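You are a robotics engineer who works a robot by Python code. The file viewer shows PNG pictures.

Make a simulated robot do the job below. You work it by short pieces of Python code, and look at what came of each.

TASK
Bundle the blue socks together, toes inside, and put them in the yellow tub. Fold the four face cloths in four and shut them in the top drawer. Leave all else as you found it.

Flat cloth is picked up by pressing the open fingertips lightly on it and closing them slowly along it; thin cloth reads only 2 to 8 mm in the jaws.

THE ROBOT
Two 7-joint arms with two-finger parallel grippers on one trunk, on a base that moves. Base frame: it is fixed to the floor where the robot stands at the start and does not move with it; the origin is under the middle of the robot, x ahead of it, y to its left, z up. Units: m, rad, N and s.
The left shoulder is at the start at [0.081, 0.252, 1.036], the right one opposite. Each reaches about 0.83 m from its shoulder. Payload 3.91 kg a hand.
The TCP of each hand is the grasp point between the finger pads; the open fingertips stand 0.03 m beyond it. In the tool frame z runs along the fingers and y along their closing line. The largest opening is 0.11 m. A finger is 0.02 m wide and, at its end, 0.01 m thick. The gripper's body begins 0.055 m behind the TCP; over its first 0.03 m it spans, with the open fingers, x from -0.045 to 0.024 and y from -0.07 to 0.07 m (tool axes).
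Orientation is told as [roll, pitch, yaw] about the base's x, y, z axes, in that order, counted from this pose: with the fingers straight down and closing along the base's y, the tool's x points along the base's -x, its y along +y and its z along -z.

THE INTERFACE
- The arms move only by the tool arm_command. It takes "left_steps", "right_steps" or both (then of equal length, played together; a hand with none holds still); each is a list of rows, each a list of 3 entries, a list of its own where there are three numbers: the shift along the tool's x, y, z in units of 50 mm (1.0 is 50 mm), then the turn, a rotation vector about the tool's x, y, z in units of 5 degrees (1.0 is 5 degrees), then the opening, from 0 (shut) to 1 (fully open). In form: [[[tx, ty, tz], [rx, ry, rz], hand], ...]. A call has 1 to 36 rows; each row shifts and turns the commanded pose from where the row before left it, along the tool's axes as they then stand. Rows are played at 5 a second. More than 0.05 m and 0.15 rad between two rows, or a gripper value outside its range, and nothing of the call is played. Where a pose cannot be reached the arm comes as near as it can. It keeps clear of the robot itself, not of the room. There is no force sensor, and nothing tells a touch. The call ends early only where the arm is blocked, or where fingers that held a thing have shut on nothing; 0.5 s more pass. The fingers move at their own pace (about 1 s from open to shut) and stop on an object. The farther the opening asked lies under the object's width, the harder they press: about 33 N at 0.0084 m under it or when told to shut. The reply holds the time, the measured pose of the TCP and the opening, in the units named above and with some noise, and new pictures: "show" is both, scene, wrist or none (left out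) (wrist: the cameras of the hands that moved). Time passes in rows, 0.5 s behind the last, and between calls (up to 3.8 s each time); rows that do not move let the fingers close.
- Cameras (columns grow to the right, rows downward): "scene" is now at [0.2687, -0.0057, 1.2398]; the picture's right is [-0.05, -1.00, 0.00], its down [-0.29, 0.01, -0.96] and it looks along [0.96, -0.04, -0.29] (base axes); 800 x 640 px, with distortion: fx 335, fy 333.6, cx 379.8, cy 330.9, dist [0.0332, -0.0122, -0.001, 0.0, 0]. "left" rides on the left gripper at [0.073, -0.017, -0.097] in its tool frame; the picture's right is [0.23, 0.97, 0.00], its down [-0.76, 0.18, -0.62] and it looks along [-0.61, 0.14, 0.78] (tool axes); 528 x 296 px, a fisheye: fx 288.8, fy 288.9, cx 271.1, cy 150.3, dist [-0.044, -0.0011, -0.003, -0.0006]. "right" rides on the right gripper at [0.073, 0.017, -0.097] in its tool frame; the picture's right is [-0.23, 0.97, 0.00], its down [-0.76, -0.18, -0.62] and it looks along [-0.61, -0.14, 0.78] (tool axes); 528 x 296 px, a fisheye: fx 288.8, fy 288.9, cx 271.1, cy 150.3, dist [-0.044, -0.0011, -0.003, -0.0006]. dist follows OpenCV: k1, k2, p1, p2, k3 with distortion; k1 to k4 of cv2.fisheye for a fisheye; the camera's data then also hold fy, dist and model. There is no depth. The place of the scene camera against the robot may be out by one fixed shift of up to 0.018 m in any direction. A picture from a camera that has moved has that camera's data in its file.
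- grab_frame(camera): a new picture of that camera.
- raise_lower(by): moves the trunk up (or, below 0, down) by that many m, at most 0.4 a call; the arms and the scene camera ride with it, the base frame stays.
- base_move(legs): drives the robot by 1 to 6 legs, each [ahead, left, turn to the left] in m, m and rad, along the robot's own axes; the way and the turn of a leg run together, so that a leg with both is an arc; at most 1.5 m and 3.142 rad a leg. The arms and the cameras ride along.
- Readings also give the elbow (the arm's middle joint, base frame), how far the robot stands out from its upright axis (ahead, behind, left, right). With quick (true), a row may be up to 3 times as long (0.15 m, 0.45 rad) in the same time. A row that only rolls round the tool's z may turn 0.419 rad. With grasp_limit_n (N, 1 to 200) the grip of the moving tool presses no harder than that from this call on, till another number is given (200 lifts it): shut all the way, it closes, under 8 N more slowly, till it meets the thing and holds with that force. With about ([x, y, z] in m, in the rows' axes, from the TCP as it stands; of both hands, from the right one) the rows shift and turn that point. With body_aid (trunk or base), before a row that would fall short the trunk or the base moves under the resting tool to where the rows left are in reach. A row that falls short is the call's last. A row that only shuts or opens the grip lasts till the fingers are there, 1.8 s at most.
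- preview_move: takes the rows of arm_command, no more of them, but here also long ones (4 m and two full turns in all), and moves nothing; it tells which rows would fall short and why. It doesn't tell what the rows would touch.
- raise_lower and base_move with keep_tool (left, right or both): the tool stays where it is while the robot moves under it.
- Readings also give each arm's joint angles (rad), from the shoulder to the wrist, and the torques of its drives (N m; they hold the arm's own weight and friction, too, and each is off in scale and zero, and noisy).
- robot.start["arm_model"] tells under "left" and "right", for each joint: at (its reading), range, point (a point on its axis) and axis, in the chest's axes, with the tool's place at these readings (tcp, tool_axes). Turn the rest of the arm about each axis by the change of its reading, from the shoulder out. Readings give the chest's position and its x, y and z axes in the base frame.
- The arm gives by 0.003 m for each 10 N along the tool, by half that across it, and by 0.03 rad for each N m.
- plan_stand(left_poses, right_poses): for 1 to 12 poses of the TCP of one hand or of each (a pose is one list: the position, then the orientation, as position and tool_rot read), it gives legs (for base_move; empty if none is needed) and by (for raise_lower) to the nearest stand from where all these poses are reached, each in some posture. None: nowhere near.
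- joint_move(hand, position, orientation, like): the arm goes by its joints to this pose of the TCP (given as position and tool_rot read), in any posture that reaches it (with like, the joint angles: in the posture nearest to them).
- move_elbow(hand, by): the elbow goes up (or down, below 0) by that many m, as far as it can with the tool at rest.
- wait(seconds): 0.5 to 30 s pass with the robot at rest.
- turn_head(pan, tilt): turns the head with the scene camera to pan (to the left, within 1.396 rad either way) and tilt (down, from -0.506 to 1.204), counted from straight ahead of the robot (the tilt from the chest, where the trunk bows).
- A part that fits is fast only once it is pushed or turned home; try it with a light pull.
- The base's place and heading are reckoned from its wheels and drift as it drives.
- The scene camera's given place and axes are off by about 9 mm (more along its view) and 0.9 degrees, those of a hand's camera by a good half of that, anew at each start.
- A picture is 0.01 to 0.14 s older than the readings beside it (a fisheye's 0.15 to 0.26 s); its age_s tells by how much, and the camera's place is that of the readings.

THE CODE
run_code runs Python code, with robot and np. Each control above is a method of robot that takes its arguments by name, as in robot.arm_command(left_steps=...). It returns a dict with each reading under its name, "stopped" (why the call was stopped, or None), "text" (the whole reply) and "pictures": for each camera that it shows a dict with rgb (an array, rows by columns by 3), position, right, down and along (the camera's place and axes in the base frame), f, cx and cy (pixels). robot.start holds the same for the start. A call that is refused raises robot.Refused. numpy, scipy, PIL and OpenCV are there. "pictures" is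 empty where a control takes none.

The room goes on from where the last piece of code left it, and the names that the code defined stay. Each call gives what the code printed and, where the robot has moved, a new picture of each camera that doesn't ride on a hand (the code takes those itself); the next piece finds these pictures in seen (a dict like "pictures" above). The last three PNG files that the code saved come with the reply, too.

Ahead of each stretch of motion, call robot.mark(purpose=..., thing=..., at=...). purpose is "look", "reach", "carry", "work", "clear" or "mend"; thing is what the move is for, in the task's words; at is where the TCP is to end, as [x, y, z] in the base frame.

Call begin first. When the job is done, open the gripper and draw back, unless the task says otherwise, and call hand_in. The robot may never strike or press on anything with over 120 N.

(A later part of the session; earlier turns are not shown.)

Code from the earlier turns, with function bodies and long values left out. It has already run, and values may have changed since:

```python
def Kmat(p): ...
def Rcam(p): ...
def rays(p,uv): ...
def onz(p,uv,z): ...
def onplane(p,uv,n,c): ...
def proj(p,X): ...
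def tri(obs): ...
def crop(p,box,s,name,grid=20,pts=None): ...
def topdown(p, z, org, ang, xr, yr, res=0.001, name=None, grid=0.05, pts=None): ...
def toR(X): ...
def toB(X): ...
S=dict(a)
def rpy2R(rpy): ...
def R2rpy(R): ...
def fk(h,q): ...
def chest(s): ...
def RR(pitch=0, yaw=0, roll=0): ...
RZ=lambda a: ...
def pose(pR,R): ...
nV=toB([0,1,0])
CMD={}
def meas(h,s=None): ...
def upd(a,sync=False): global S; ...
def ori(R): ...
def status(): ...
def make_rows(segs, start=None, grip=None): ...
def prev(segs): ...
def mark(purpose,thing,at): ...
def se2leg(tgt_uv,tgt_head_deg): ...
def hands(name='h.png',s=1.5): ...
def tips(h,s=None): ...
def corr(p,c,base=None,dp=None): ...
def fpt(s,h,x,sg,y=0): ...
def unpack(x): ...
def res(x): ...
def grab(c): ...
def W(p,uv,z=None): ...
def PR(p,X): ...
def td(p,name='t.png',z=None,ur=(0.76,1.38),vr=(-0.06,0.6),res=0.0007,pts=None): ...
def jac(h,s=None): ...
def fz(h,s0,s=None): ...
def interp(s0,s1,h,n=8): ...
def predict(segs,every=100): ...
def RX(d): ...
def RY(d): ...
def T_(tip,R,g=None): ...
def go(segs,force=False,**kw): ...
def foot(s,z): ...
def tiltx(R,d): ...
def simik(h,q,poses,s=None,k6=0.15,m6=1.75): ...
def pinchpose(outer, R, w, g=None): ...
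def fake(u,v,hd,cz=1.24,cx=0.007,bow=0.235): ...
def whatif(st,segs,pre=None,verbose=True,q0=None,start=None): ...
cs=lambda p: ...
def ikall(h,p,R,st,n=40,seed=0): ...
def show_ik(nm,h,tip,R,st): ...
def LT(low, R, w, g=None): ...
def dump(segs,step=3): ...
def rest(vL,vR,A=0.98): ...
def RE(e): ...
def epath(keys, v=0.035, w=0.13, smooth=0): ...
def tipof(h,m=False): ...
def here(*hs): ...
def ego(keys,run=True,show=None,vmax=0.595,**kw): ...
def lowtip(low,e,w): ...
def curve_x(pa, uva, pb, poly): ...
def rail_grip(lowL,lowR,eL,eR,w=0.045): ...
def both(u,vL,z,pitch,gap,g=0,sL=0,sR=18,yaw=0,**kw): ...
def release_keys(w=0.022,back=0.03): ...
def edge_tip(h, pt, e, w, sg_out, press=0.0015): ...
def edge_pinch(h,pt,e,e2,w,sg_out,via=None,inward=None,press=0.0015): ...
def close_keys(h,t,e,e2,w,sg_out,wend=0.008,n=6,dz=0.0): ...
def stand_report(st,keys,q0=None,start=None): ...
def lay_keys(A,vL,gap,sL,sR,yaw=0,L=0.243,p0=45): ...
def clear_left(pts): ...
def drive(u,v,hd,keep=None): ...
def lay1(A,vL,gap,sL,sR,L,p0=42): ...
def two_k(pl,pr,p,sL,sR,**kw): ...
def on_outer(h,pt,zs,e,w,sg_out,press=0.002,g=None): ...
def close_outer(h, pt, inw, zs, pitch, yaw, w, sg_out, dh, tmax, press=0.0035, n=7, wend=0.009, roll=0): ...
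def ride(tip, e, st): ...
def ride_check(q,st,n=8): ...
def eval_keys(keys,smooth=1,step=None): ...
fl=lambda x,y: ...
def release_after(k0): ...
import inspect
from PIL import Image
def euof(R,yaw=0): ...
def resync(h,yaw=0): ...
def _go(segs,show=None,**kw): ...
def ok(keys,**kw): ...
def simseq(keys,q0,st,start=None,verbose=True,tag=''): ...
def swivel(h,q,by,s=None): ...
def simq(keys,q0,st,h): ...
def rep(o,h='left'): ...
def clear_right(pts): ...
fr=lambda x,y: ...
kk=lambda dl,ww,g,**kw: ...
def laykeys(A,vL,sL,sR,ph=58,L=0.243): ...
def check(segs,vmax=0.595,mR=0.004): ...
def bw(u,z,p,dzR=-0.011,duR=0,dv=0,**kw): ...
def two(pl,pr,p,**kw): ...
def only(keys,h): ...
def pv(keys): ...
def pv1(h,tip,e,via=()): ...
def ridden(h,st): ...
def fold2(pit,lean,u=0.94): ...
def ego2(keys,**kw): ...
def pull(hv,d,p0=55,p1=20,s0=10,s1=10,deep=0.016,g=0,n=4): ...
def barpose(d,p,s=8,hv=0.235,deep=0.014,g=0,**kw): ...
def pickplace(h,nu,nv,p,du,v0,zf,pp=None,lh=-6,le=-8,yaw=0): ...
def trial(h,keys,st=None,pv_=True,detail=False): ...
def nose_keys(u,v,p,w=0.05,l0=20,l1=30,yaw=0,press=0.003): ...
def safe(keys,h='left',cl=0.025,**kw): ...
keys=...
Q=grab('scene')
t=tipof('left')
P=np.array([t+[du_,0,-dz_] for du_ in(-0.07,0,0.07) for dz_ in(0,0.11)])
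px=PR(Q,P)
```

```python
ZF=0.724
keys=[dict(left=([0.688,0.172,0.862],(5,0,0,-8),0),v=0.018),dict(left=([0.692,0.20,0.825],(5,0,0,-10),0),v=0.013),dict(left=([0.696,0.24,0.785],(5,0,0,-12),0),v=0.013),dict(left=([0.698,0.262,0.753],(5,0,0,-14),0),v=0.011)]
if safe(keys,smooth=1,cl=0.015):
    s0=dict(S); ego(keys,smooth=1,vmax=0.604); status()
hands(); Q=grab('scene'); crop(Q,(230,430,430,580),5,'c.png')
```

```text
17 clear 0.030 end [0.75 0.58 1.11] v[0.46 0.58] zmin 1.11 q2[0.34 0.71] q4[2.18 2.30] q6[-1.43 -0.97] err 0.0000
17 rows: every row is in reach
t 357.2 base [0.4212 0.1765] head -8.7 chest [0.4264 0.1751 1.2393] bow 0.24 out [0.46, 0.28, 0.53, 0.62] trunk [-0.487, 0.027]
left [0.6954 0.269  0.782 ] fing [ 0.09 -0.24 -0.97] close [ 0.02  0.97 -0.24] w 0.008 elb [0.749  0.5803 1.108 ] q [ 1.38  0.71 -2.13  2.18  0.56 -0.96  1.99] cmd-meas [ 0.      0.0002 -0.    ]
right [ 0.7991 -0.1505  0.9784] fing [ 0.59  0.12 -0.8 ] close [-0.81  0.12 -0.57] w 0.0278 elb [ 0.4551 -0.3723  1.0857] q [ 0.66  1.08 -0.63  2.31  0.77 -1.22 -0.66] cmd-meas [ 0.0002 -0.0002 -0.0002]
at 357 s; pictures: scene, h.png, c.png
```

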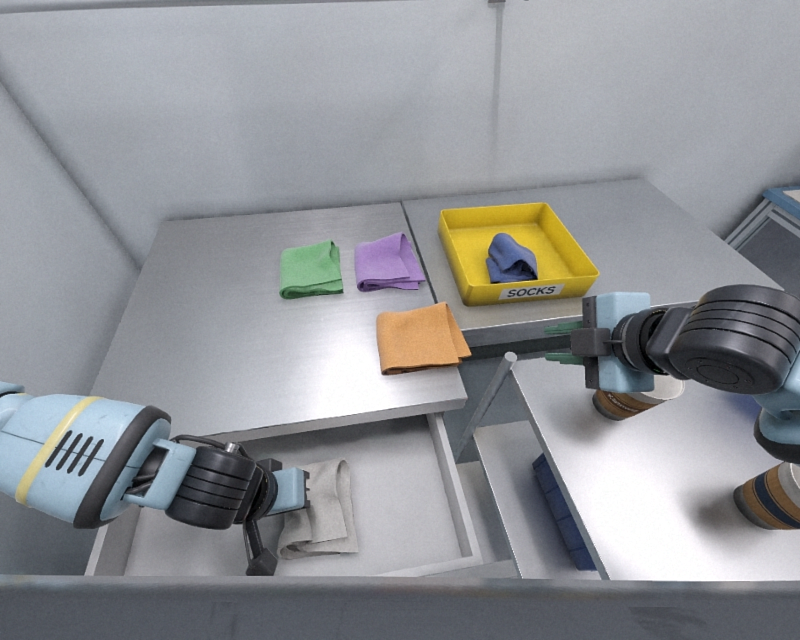

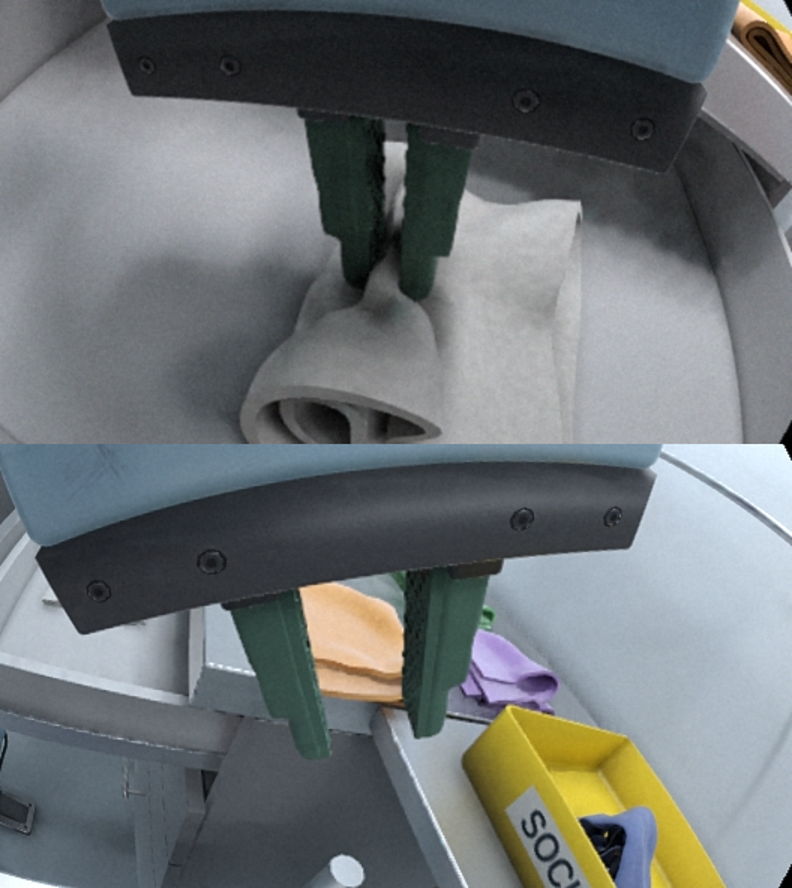

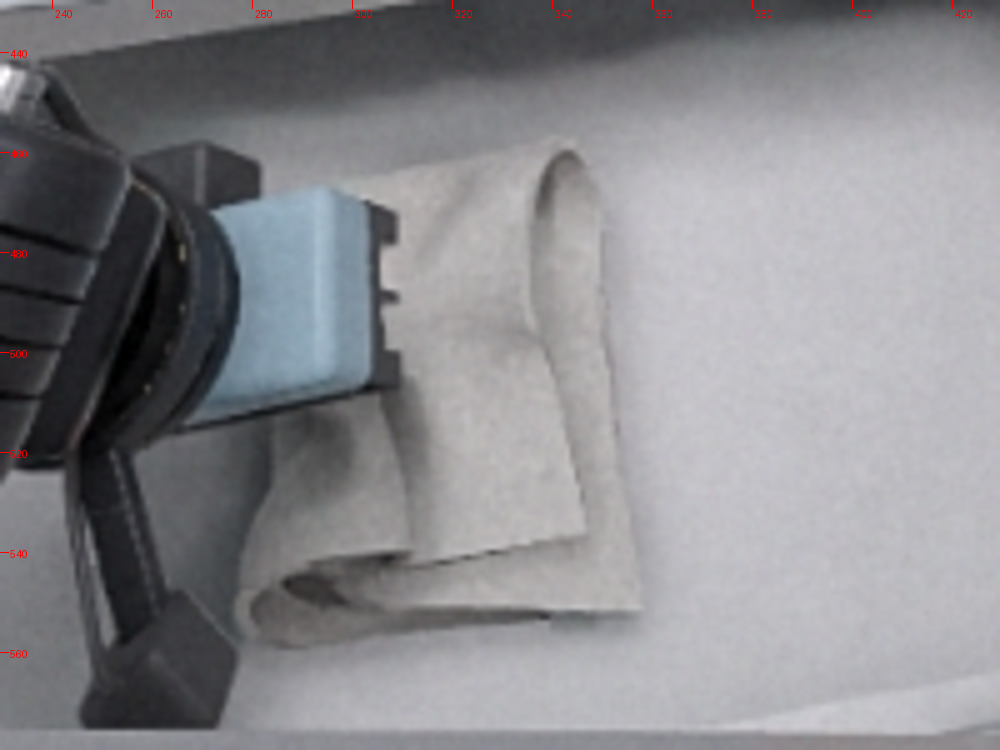

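```python
keys=[dict(left=([0.70,0.283,0.754],(5,0,0,-12),0),v=0.008),dict(left=([0.70,0.292,0.754],(5,0,0,-8),0.3),n=4),dict(left=([0.70,0.292,0.79],(5,0,0,-2),0.4),v=0.015),dict(left=([0.71,0.24,0.87],(5,0,0,0),0.45),v=0.03),dict(left=([0.76,0.17,0.94],(6,0,0,-6),0.5),v=0.035)]
if safe(keys,cl=0.018):
    ego(keys[:1],vmax=0.602); hands('a.png')
    mark('clear','white face cloth',[0.757,0.173,0.97])
    ego(keys[1:],vmax=0.602); status()
hands(); Q=grab('scene'); crop(Q,(230,430,430,580),5,'c.png')
```

```text
18 clear 0.025 end [0.81 0.49 1.21] v[0.49 0.59] zmin 1.11 q2[0.44 0.75] q4[2.18 2.32] q6[-1.37 -0.97] err 0.0001
18 rows: every row is in reach
t 362.0 base [0.4211 0.1765] head -8.7 chest [0.4265 0.1754 1.239 ] bow 0.24 out [0.46, 0.28, 0.43, 0.62] trunk [-0.487, 0.027]
left [0.7568 0.1732 0.9698] fing [ 0.11 -0.1  -0.99] close [ 0.01  0.99 -0.1 ] w 0.0553 elb [0.8113 0.4875 1.2109] q [ 1.75  0.44 -1.78  2.18  1.26 -1.35  1.94] cmd-meas [ 0.0001 -0.0001 -0.0001]
right [ 0.7991 -0.1502  0.9787] fing [ 0.59  0.12 -0.8 ] close [-0.81  0.12 -0.57] w 0.0278 elb [ 0.4551 -0.3723  1.0857] q [ 0.66  1.08 -0.63  2.31  0.77 -1.22 -0.66] cmd-meas [ 0.0002 -0.0005 -0.0005]
at 362 s; pictures: scene, a.png, h.png, c.png
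```

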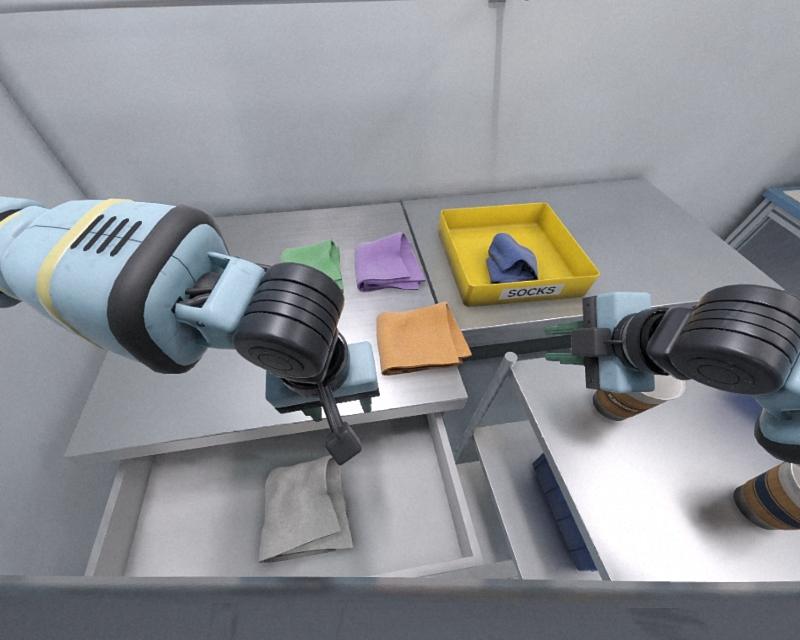

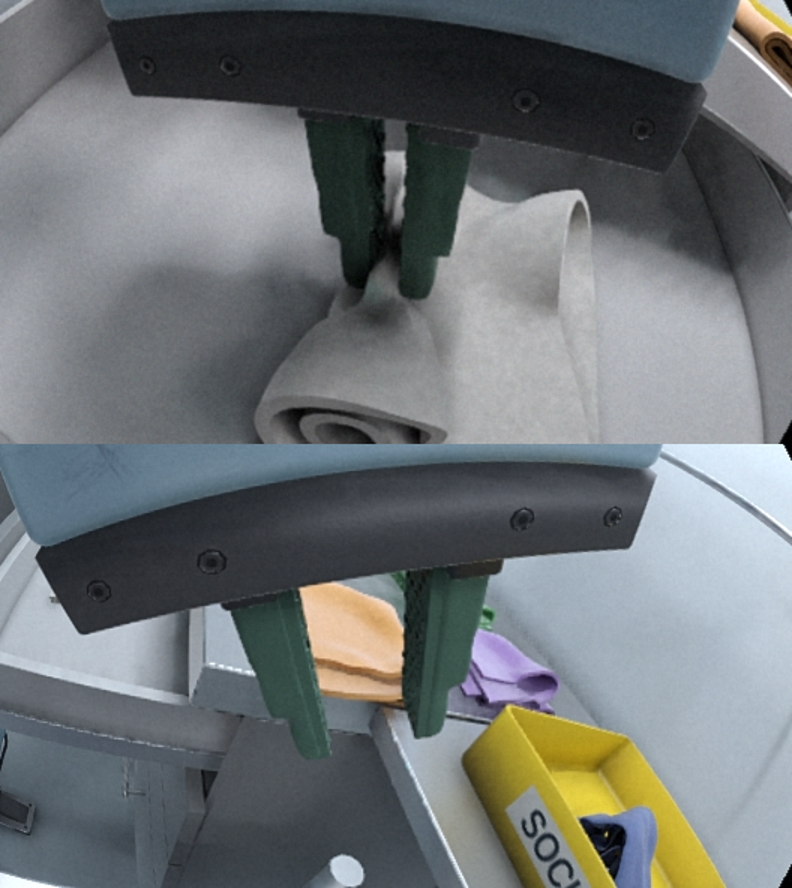

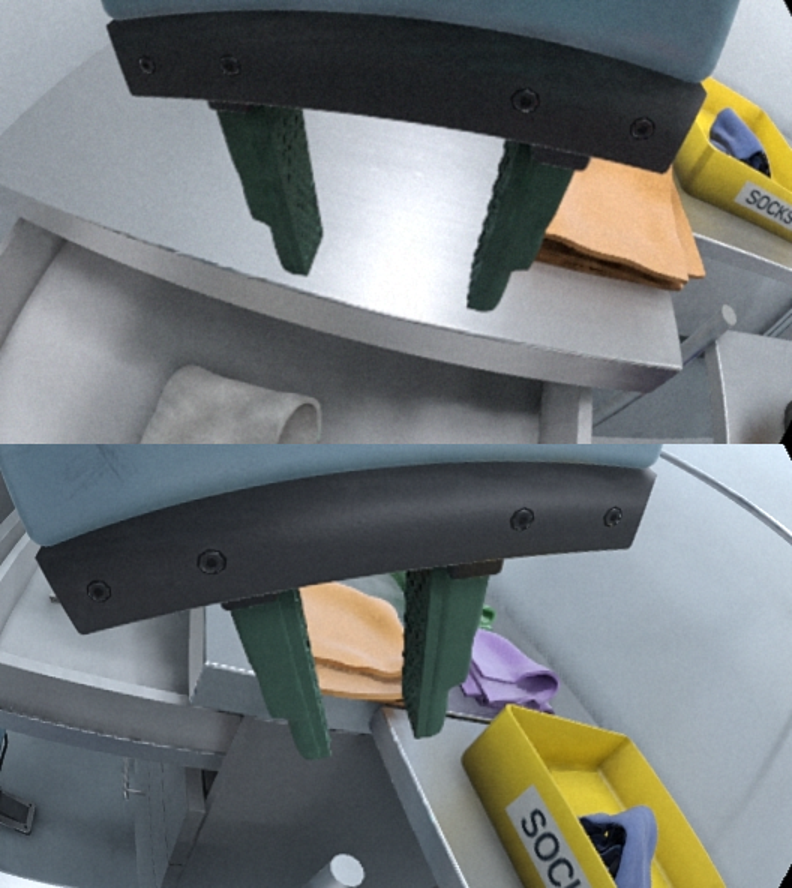

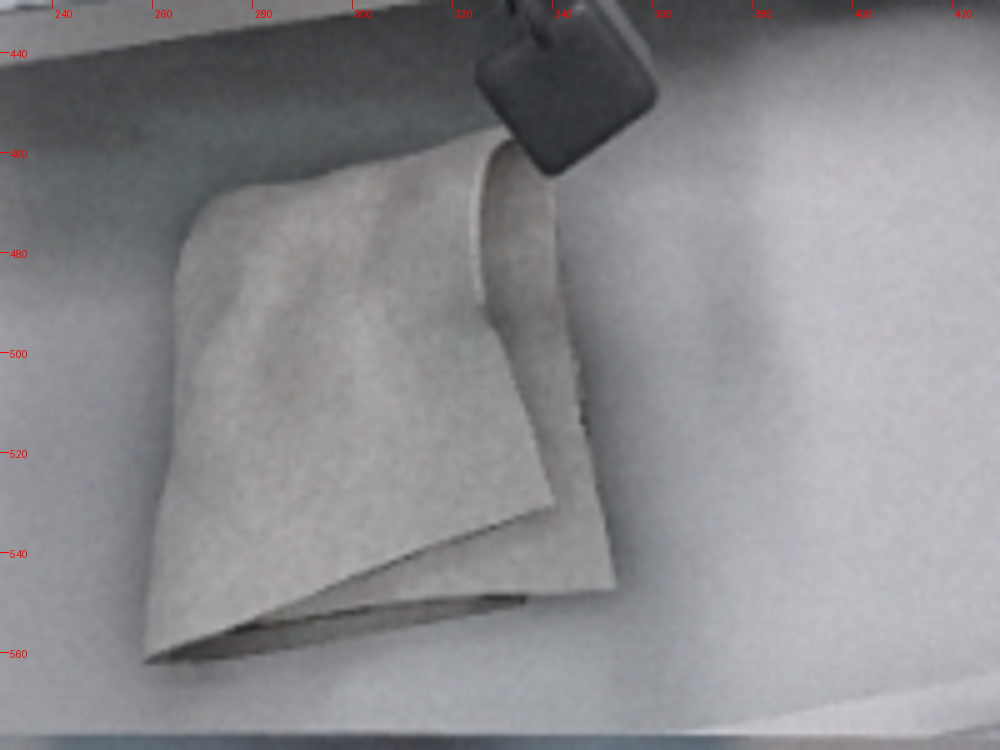

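```python
td(Q,ur=(0.56,0.80),vr=(-0.02,0.40),res=0.0005,z=0.737)
k0,ck=nose_keys(0.912,0.099,8,w=0.054,l0=16.5,l1=34); t0,e0,g0=k0['left']
ap=[dict(left=([0.87,0.10,0.94],(8,0,0,-14),g0),v=0.035),dict(left=(t0+[0,0.003,0.035],e0,g0),v=0.025),dict(left=(t0+[0,0,0.012],e0,g0),v=0.015)]
if safe(ap+[k0]+ck):
    mark('reach','orange face cloth',t0-0.03*RE(e0)[:,2])
    ego(ap,smooth=1,vmax=0.6); s0=dict(S)
    ego([dict(k0,v=0.006)],vmax=0.6); print('touch N',round(fz('left',s0),1),meas('left')[0]-CMD['left'][0])
    hands(); Q=grab('scene')
```

```text
20 clear 0.058 end [0.8  0.47 1.13] v[0.43 0.48] zmin 1.13 q2[0.27 0.43] q4[1.51 2.09] q6[-1.31 -0.76] err 0.0002
20 rows: every row is in reach
touch N 5.1 [-0.0004  0.0009  0.0033]
at 365 s; pictures: scene, t.png, h.png
```

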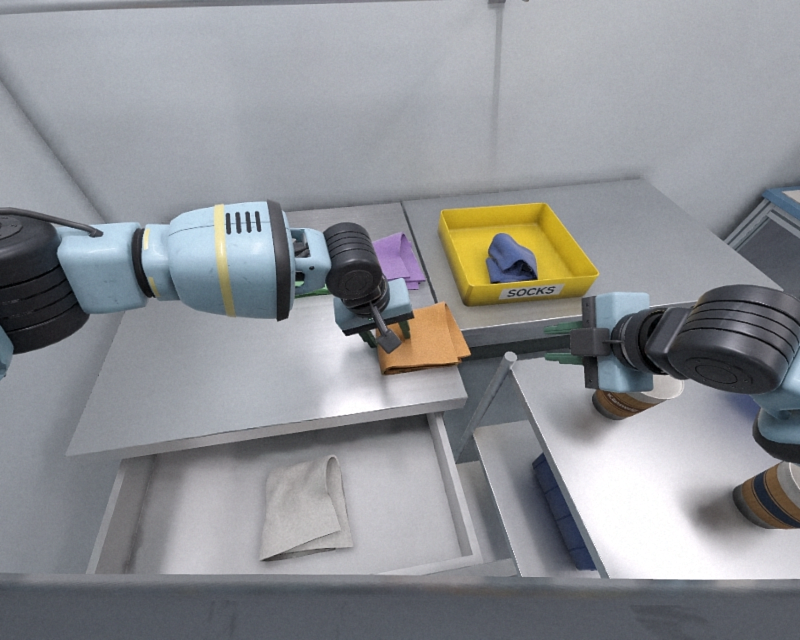

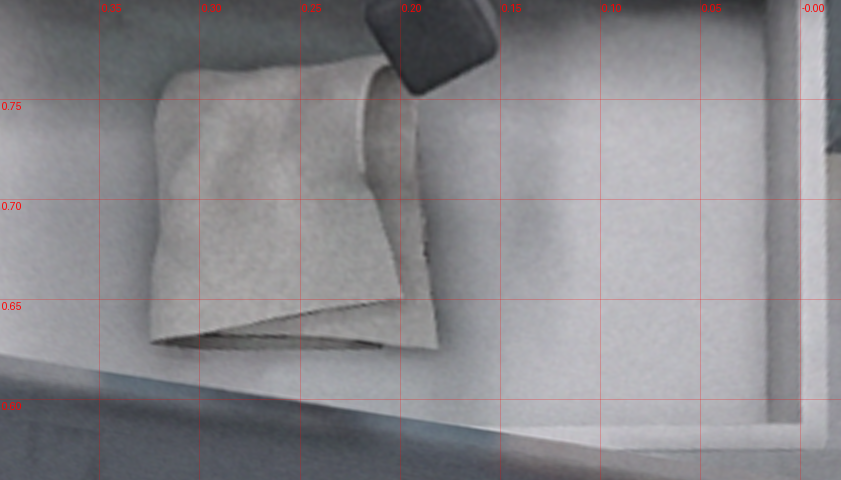

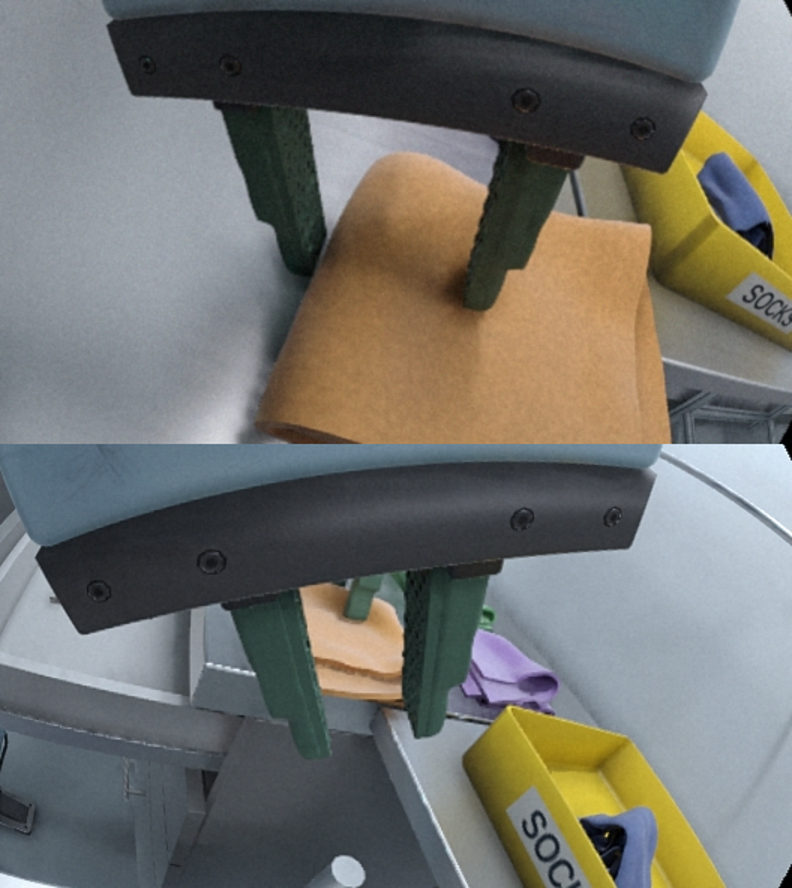

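```python
ego(ck,vmax=0.6); print('w',S['left_gripper_width'],'N',round(fz('left',s0),1),meas('left')[0]-CMD['left'][0])
hands('a.png'); tl,el,_=ck[-1]['left']; print(tl)
mark('carry','orange face cloth',[0.69,0.14,0.78])
keys=[dict(left=(tl+[0,-0.003,0.035],(8,0,0,-29),0),v=0.012),dict(left=(tl+[0,-0.008,0.07],(8,0,0,-23),0),v=0.015)]
if S['left_gripper_width']>0.007 and safe(keys):
    ego(keys,vmax=0.6); print('w',S['left_gripper_width'])
hands(); Q=grab('scene'); crop(Q,(340,270,500,390),5,'c.png')
```

```text
w 0.0103 N 2.9 [-0.0008 -0.0003  0.0014]
[0.9105 0.0579 0.8837]
6 clear 0.059 end [0.82 0.43 1.19] v[0.43 0.47] zmin 1.14 q2[0.28 0.37] q4[1.57 1.58] q6[-1.05 -0.81] err 0.0000
6 rows: every row is in reach
w 0.0103
at 369 s; pictures: scene, a.png, h.png, c.png
```

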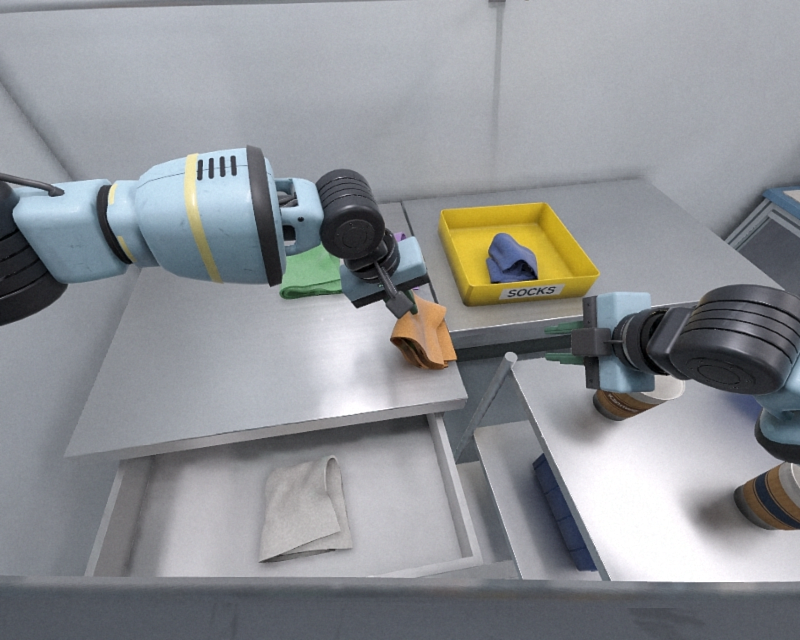

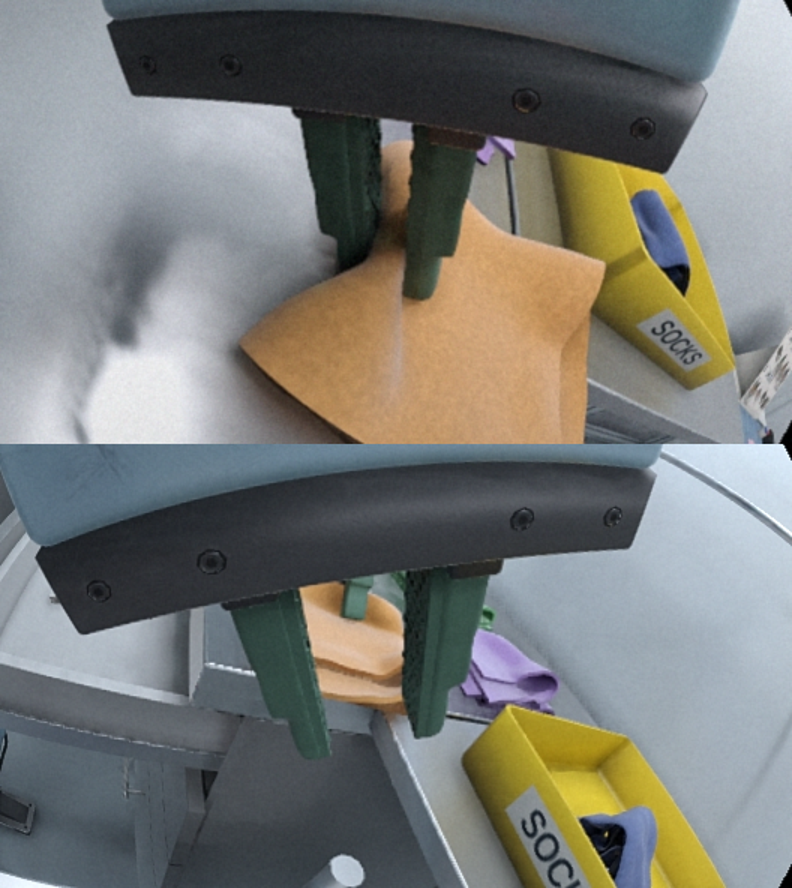

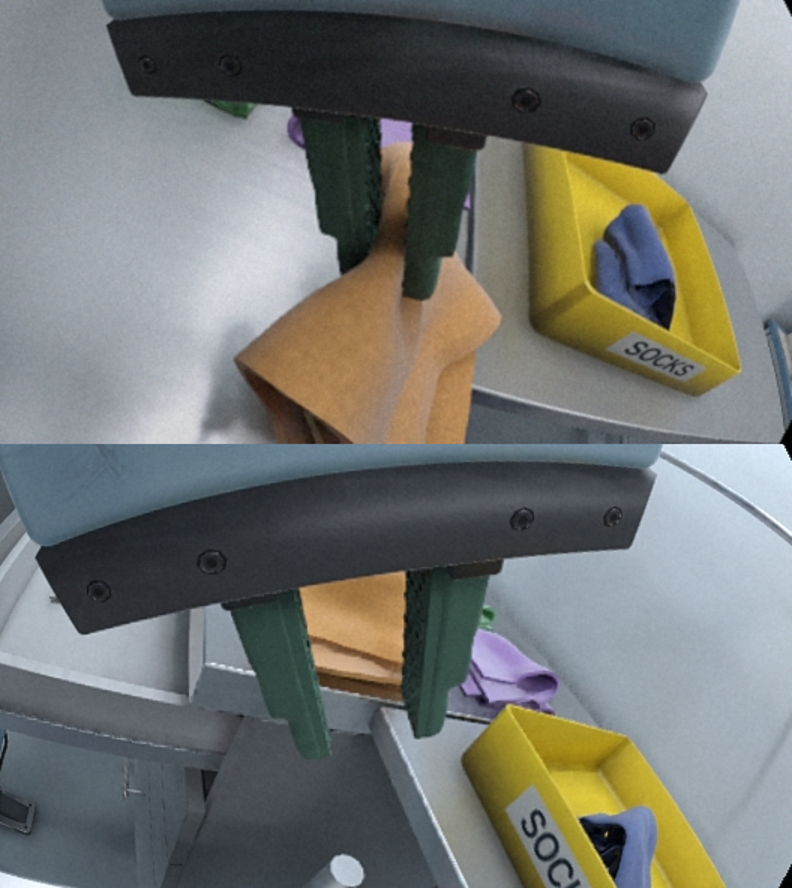

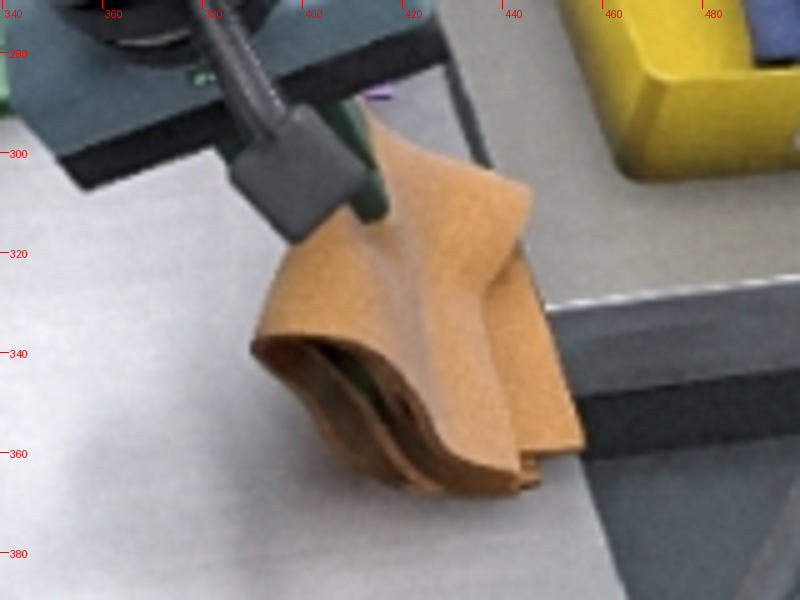

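```python
keys=[dict(left=([0.908,0.06,1.018],(8,0,0,-18),0),v=0.018),dict(left=([0.86,0.07,1.025],(8,0,0,-16),0),v=0.02),dict(left=([0.74,0.085,1.02],(7,0,0,-14),0),v=0.024),dict(left=([0.695,0.088,1.0],(6,0,0,-14),0),v=0.016),dict(left=([0.688,0.088,0.885],(6,0,0,-14),0),v=0.018)]
if safe(keys,smooth=1):
    ego(keys,smooth=1,vmax=0.6); status()
hands(); Q=grab('scene'); crop(Q,(340,430,480,580),6,'c.png')
```

```text
24 clear 0.059 end [0.81 0.4  1.17] v[0.40 0.44] zmin 1.17 q2[0.18 0.30] q4[1.58 2.22] q6[-1.33 -1.09] err 0.0001
24 rows: every row is in reach
t 374.6 base [0.4211 0.1765] head -8.7 chest [0.4262 0.175  1.2396] bow 0.24 out [0.46, 0.28, 0.36, 0.62] trunk [-0.487, 0.027]
left [0.6842 0.0954 0.9135] fing [ 0.11 -0.24 -0.96] close [ 0.03  0.97 -0.24] w 0.0103 elb [0.8115 0.4029 1.1691] q [ 1.64  0.18 -1.9   2.14  0.99 -1.23  2.22] cmd-meas [ 0.0008 -0.0001  0.0004]
right [ 0.7991 -0.1504  0.9787] fing [ 0.59  0.12 -0.8 ] close [-0.81  0.12 -0.57] w 0.0278 elb [ 0.455 -0.372  1.086] q [ 0.66  1.08 -0.63  2.31  0.77 -1.22 -0.66] cmd-meas [ 0.0002 -0.0002 -0.0005]
at 376 s; pictures: scene, h.png, c.png
```

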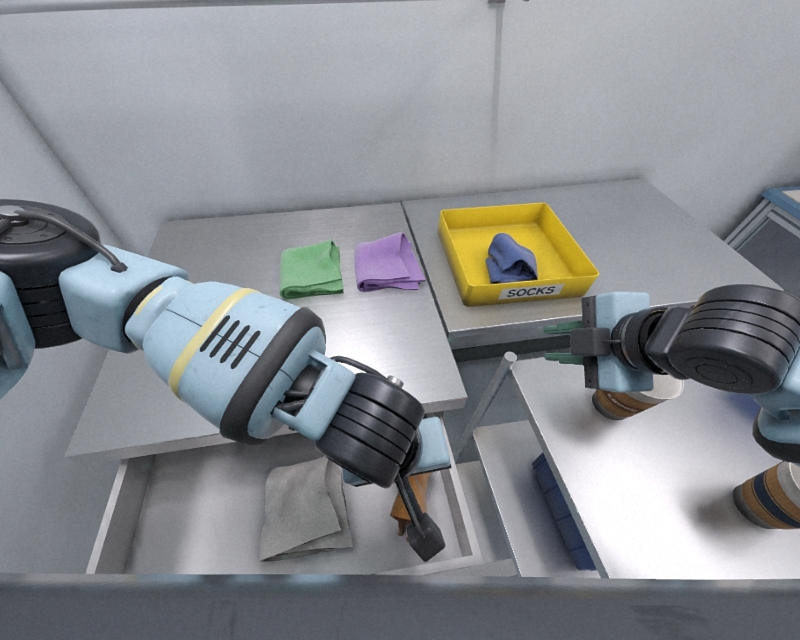

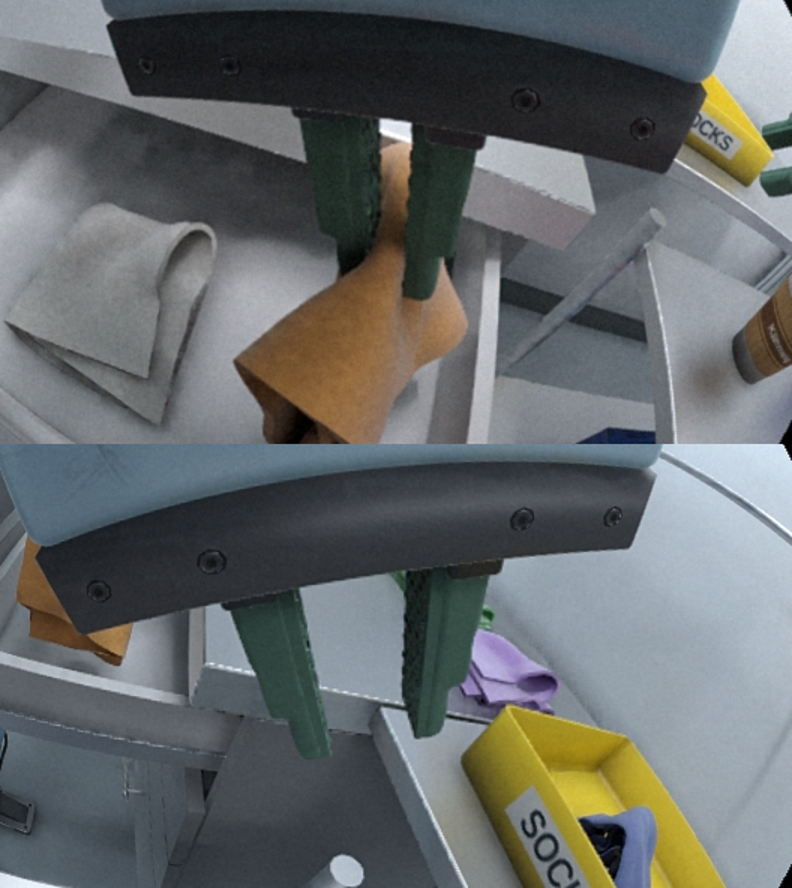

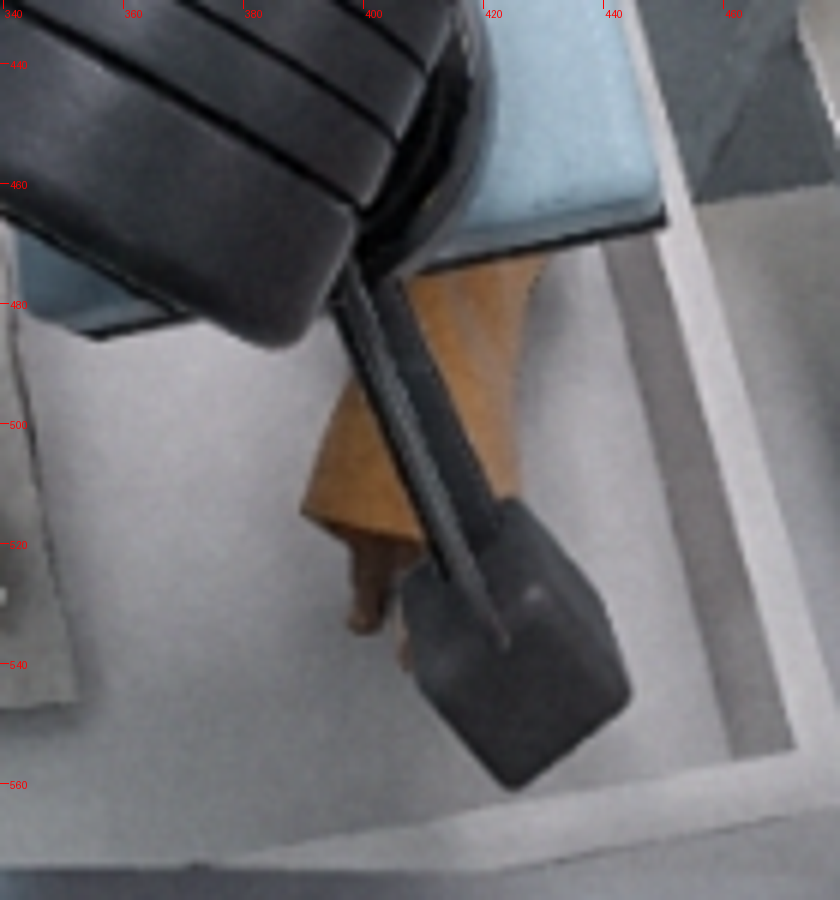

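```python
PL,PRr=hands()
Image.fromarray(PRr['rgb'][::-1,::-1]).crop((0,50,130,180)).resize((780,780),Image.BICUBIC).save('r.png')
for px in[(400,534),(407,540)]:
    print(px,[np.round(W(Q,[px],z)[0],3).tolist() for z in(0.76,0.78,0.80)])
for px in[(30,637),(120,664),(17,600)]:
    print(px,[np.round(toR(onplane(PRr,[fr(*px)],nV,v_))[0],3).tolist() for v_ in(0.06,0.08,0.10)])
```

```text
(400, 534) [[0.629, 0.107, 0.76], [0.626, 0.108, 0.78], [0.624, 0.109, 0.8]]
(407, 540) [[0.619, 0.097, 0.76], [0.618, 0.099, 0.78], [0.616, 0.101, 0.8]]
(30, 637) [[0.648, 0.06, 0.781], [0.643, 0.08, 0.763], [0.637, 0.1, 0.745]]
(120, 664) [[0.741, 0.06, 0.776], [0.741, 0.08, 0.758], [0.742, 0.1, 0.74]]
(17, 600) [[0.632, 0.06, 0.815], [0.625, 0.08, 0.8], [0.618, 0.1, 0.785]]
at 376 s; pictures: h.png, r.png
```

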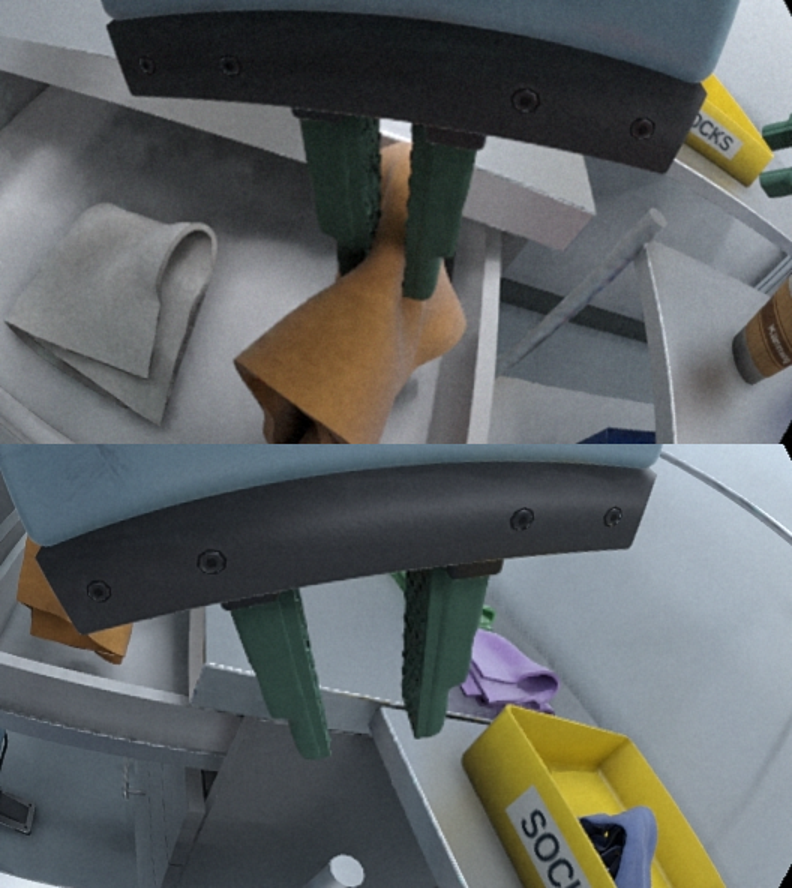

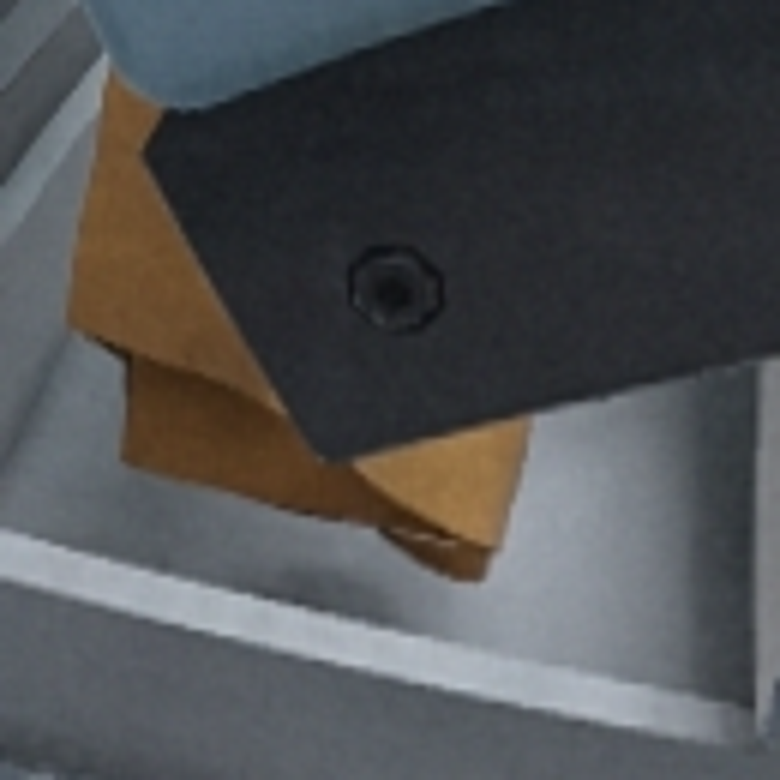

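```python
keys=[dict(left=([0.69,0.052,0.862],(6,0,0,-16),0),v=0.012),dict(left=([0.692,0.080,0.835],(6,0,0,-19),0),v=0.011),dict(left=([0.695,0.120,0.795],(6,0,0,-22),0),v=0.012),dict(left=([0.698,0.148,0.750],(6,0,0,-26),0),v=0.011)]
if safe(keys,smooth=1):
    ego(keys,smooth=1,vmax=0.6); status()
hands(); Q=grab('scene'); crop(Q,(320,430,480,580),6,'c.png')
```

```text
18 clear 0.059 end [0.77 0.5  1.09] v[0.38 0.50] zmin 1.09 q2[0.12 0.46] q4[2.02 2.11] q6[-1.22 -0.82] err 0.0001
18 rows: every row is in reach
t 379.7 base [0.4211 0.1764] head -8.7 chest [0.4259 0.175  1.2398] bow 0.24 out [0.46, 0.28, 0.45, 0.62] trunk [-0.487, 0.027]
left [0.6946 0.1606 0.7771] fing [ 0.1  -0.44 -0.89] close [ 0.05  0.9  -0.44] w 0.01 elb [0.7707 0.5031 1.0861] q [ 1.35  0.46 -2.11  2.03  0.43 -0.82  2.19] cmd-meas [ 0.0005  0.0005 -0.0003]
right [ 0.799  -0.1505  0.9788] fing [ 0.59  0.12 -0.8 ] close [-0.81  0.12 -0.57] w 0.0278 elb [ 0.455 -0.372  1.086] q [ 0.66  1.08 -0.63  2.31  0.77 -1.22 -0.66] cmd-meas [ 0.0003 -0.0002 -0.0006]
at 380 s; pictures: scene, h.png, c.png
```

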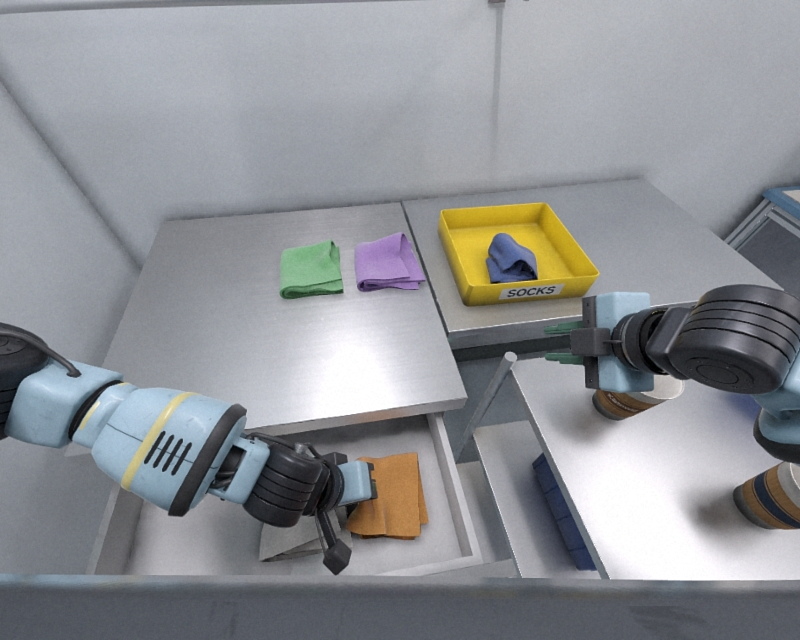

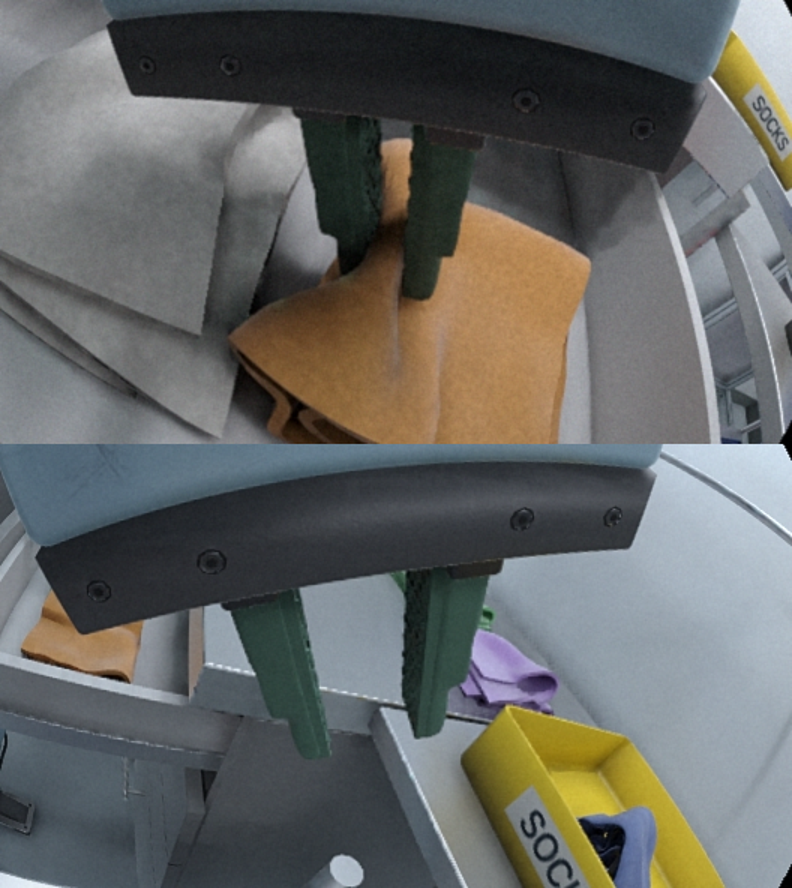

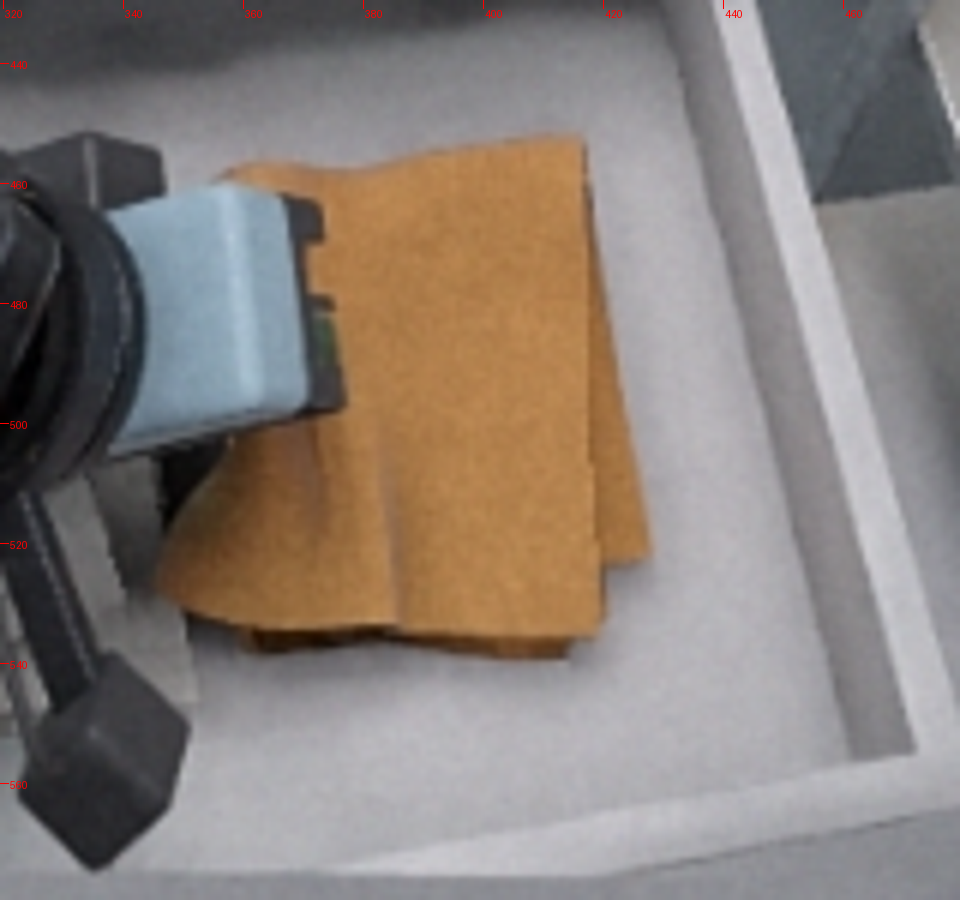

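```python
keys=[dict(left=([0.698,0.163,0.749],(6,0,0,-22),0.34),n=4),dict(left=([0.698,0.178,0.78],(6,0,0,-18),0.45),v=0.012),dict(left=([0.705,0.185,0.87],(7,0,0,-10),0.49),v=0.03),dict(left=([0.77,0.19,0.945],(9,0,0,-8),0.49),v=0.035),dict(left=([1.0,0.235,0.97],(17,0,0,-13),0.49),v=0.04)]
if safe(keys):
    mark('clear','orange face cloth',[0.70,0.19,0.9])
    ego(keys[:3],vmax=0.6); hands('a.png')
    mark('reach','green face cloth',[1.105,0.262,0.91])
    ego(keys[3:],smooth=1,vmax=0.6); status()
hands(); Q=grab('scene'); td(Q,ur=(0.56,0.80),vr=(-0.02,0.40),res=0.0005,z=0.74)
```

```text
20 clear 0.053 end [0.79 0.54 1.26] v[0.48 0.55] zmin 1.09 q2[0.42 0.63] q4[1.65 2.30] q6[-1.20 -0.83] err 0.0001
20 rows: every row is in reach
t 384.7 base [0.4211 0.1765] head -8.7 chest [0.426  0.175  1.2394] bow 0.24 out [0.58, 0.28, 0.5, 0.62] trunk [-0.487, 0.027]
left [0.9912 0.2415 0.9975] fing [ 0.29 -0.22 -0.93] close [ 0.06  0.97 -0.22] w 0.0535 elb [0.7938 0.5461 1.252 ] q [ 1.9   0.62 -1.88  1.66  1.42 -0.99  1.23] cmd-meas [0.0002 0.0003 0.0005]
right [ 0.799  -0.1504  0.9788] fing [ 0.59  0.12 -0.8 ] close [-0.81  0.12 -0.57] w 0.0278 elb [ 0.455 -0.372  1.086] q [ 0.66  1.08 -0.63  2.31  0.77 -1.22 -0.66] cmd-meas [ 0.0003 -0.0003 -0.0006]
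at 385 s; pictures: scene, a.png, h.png, t.png
```

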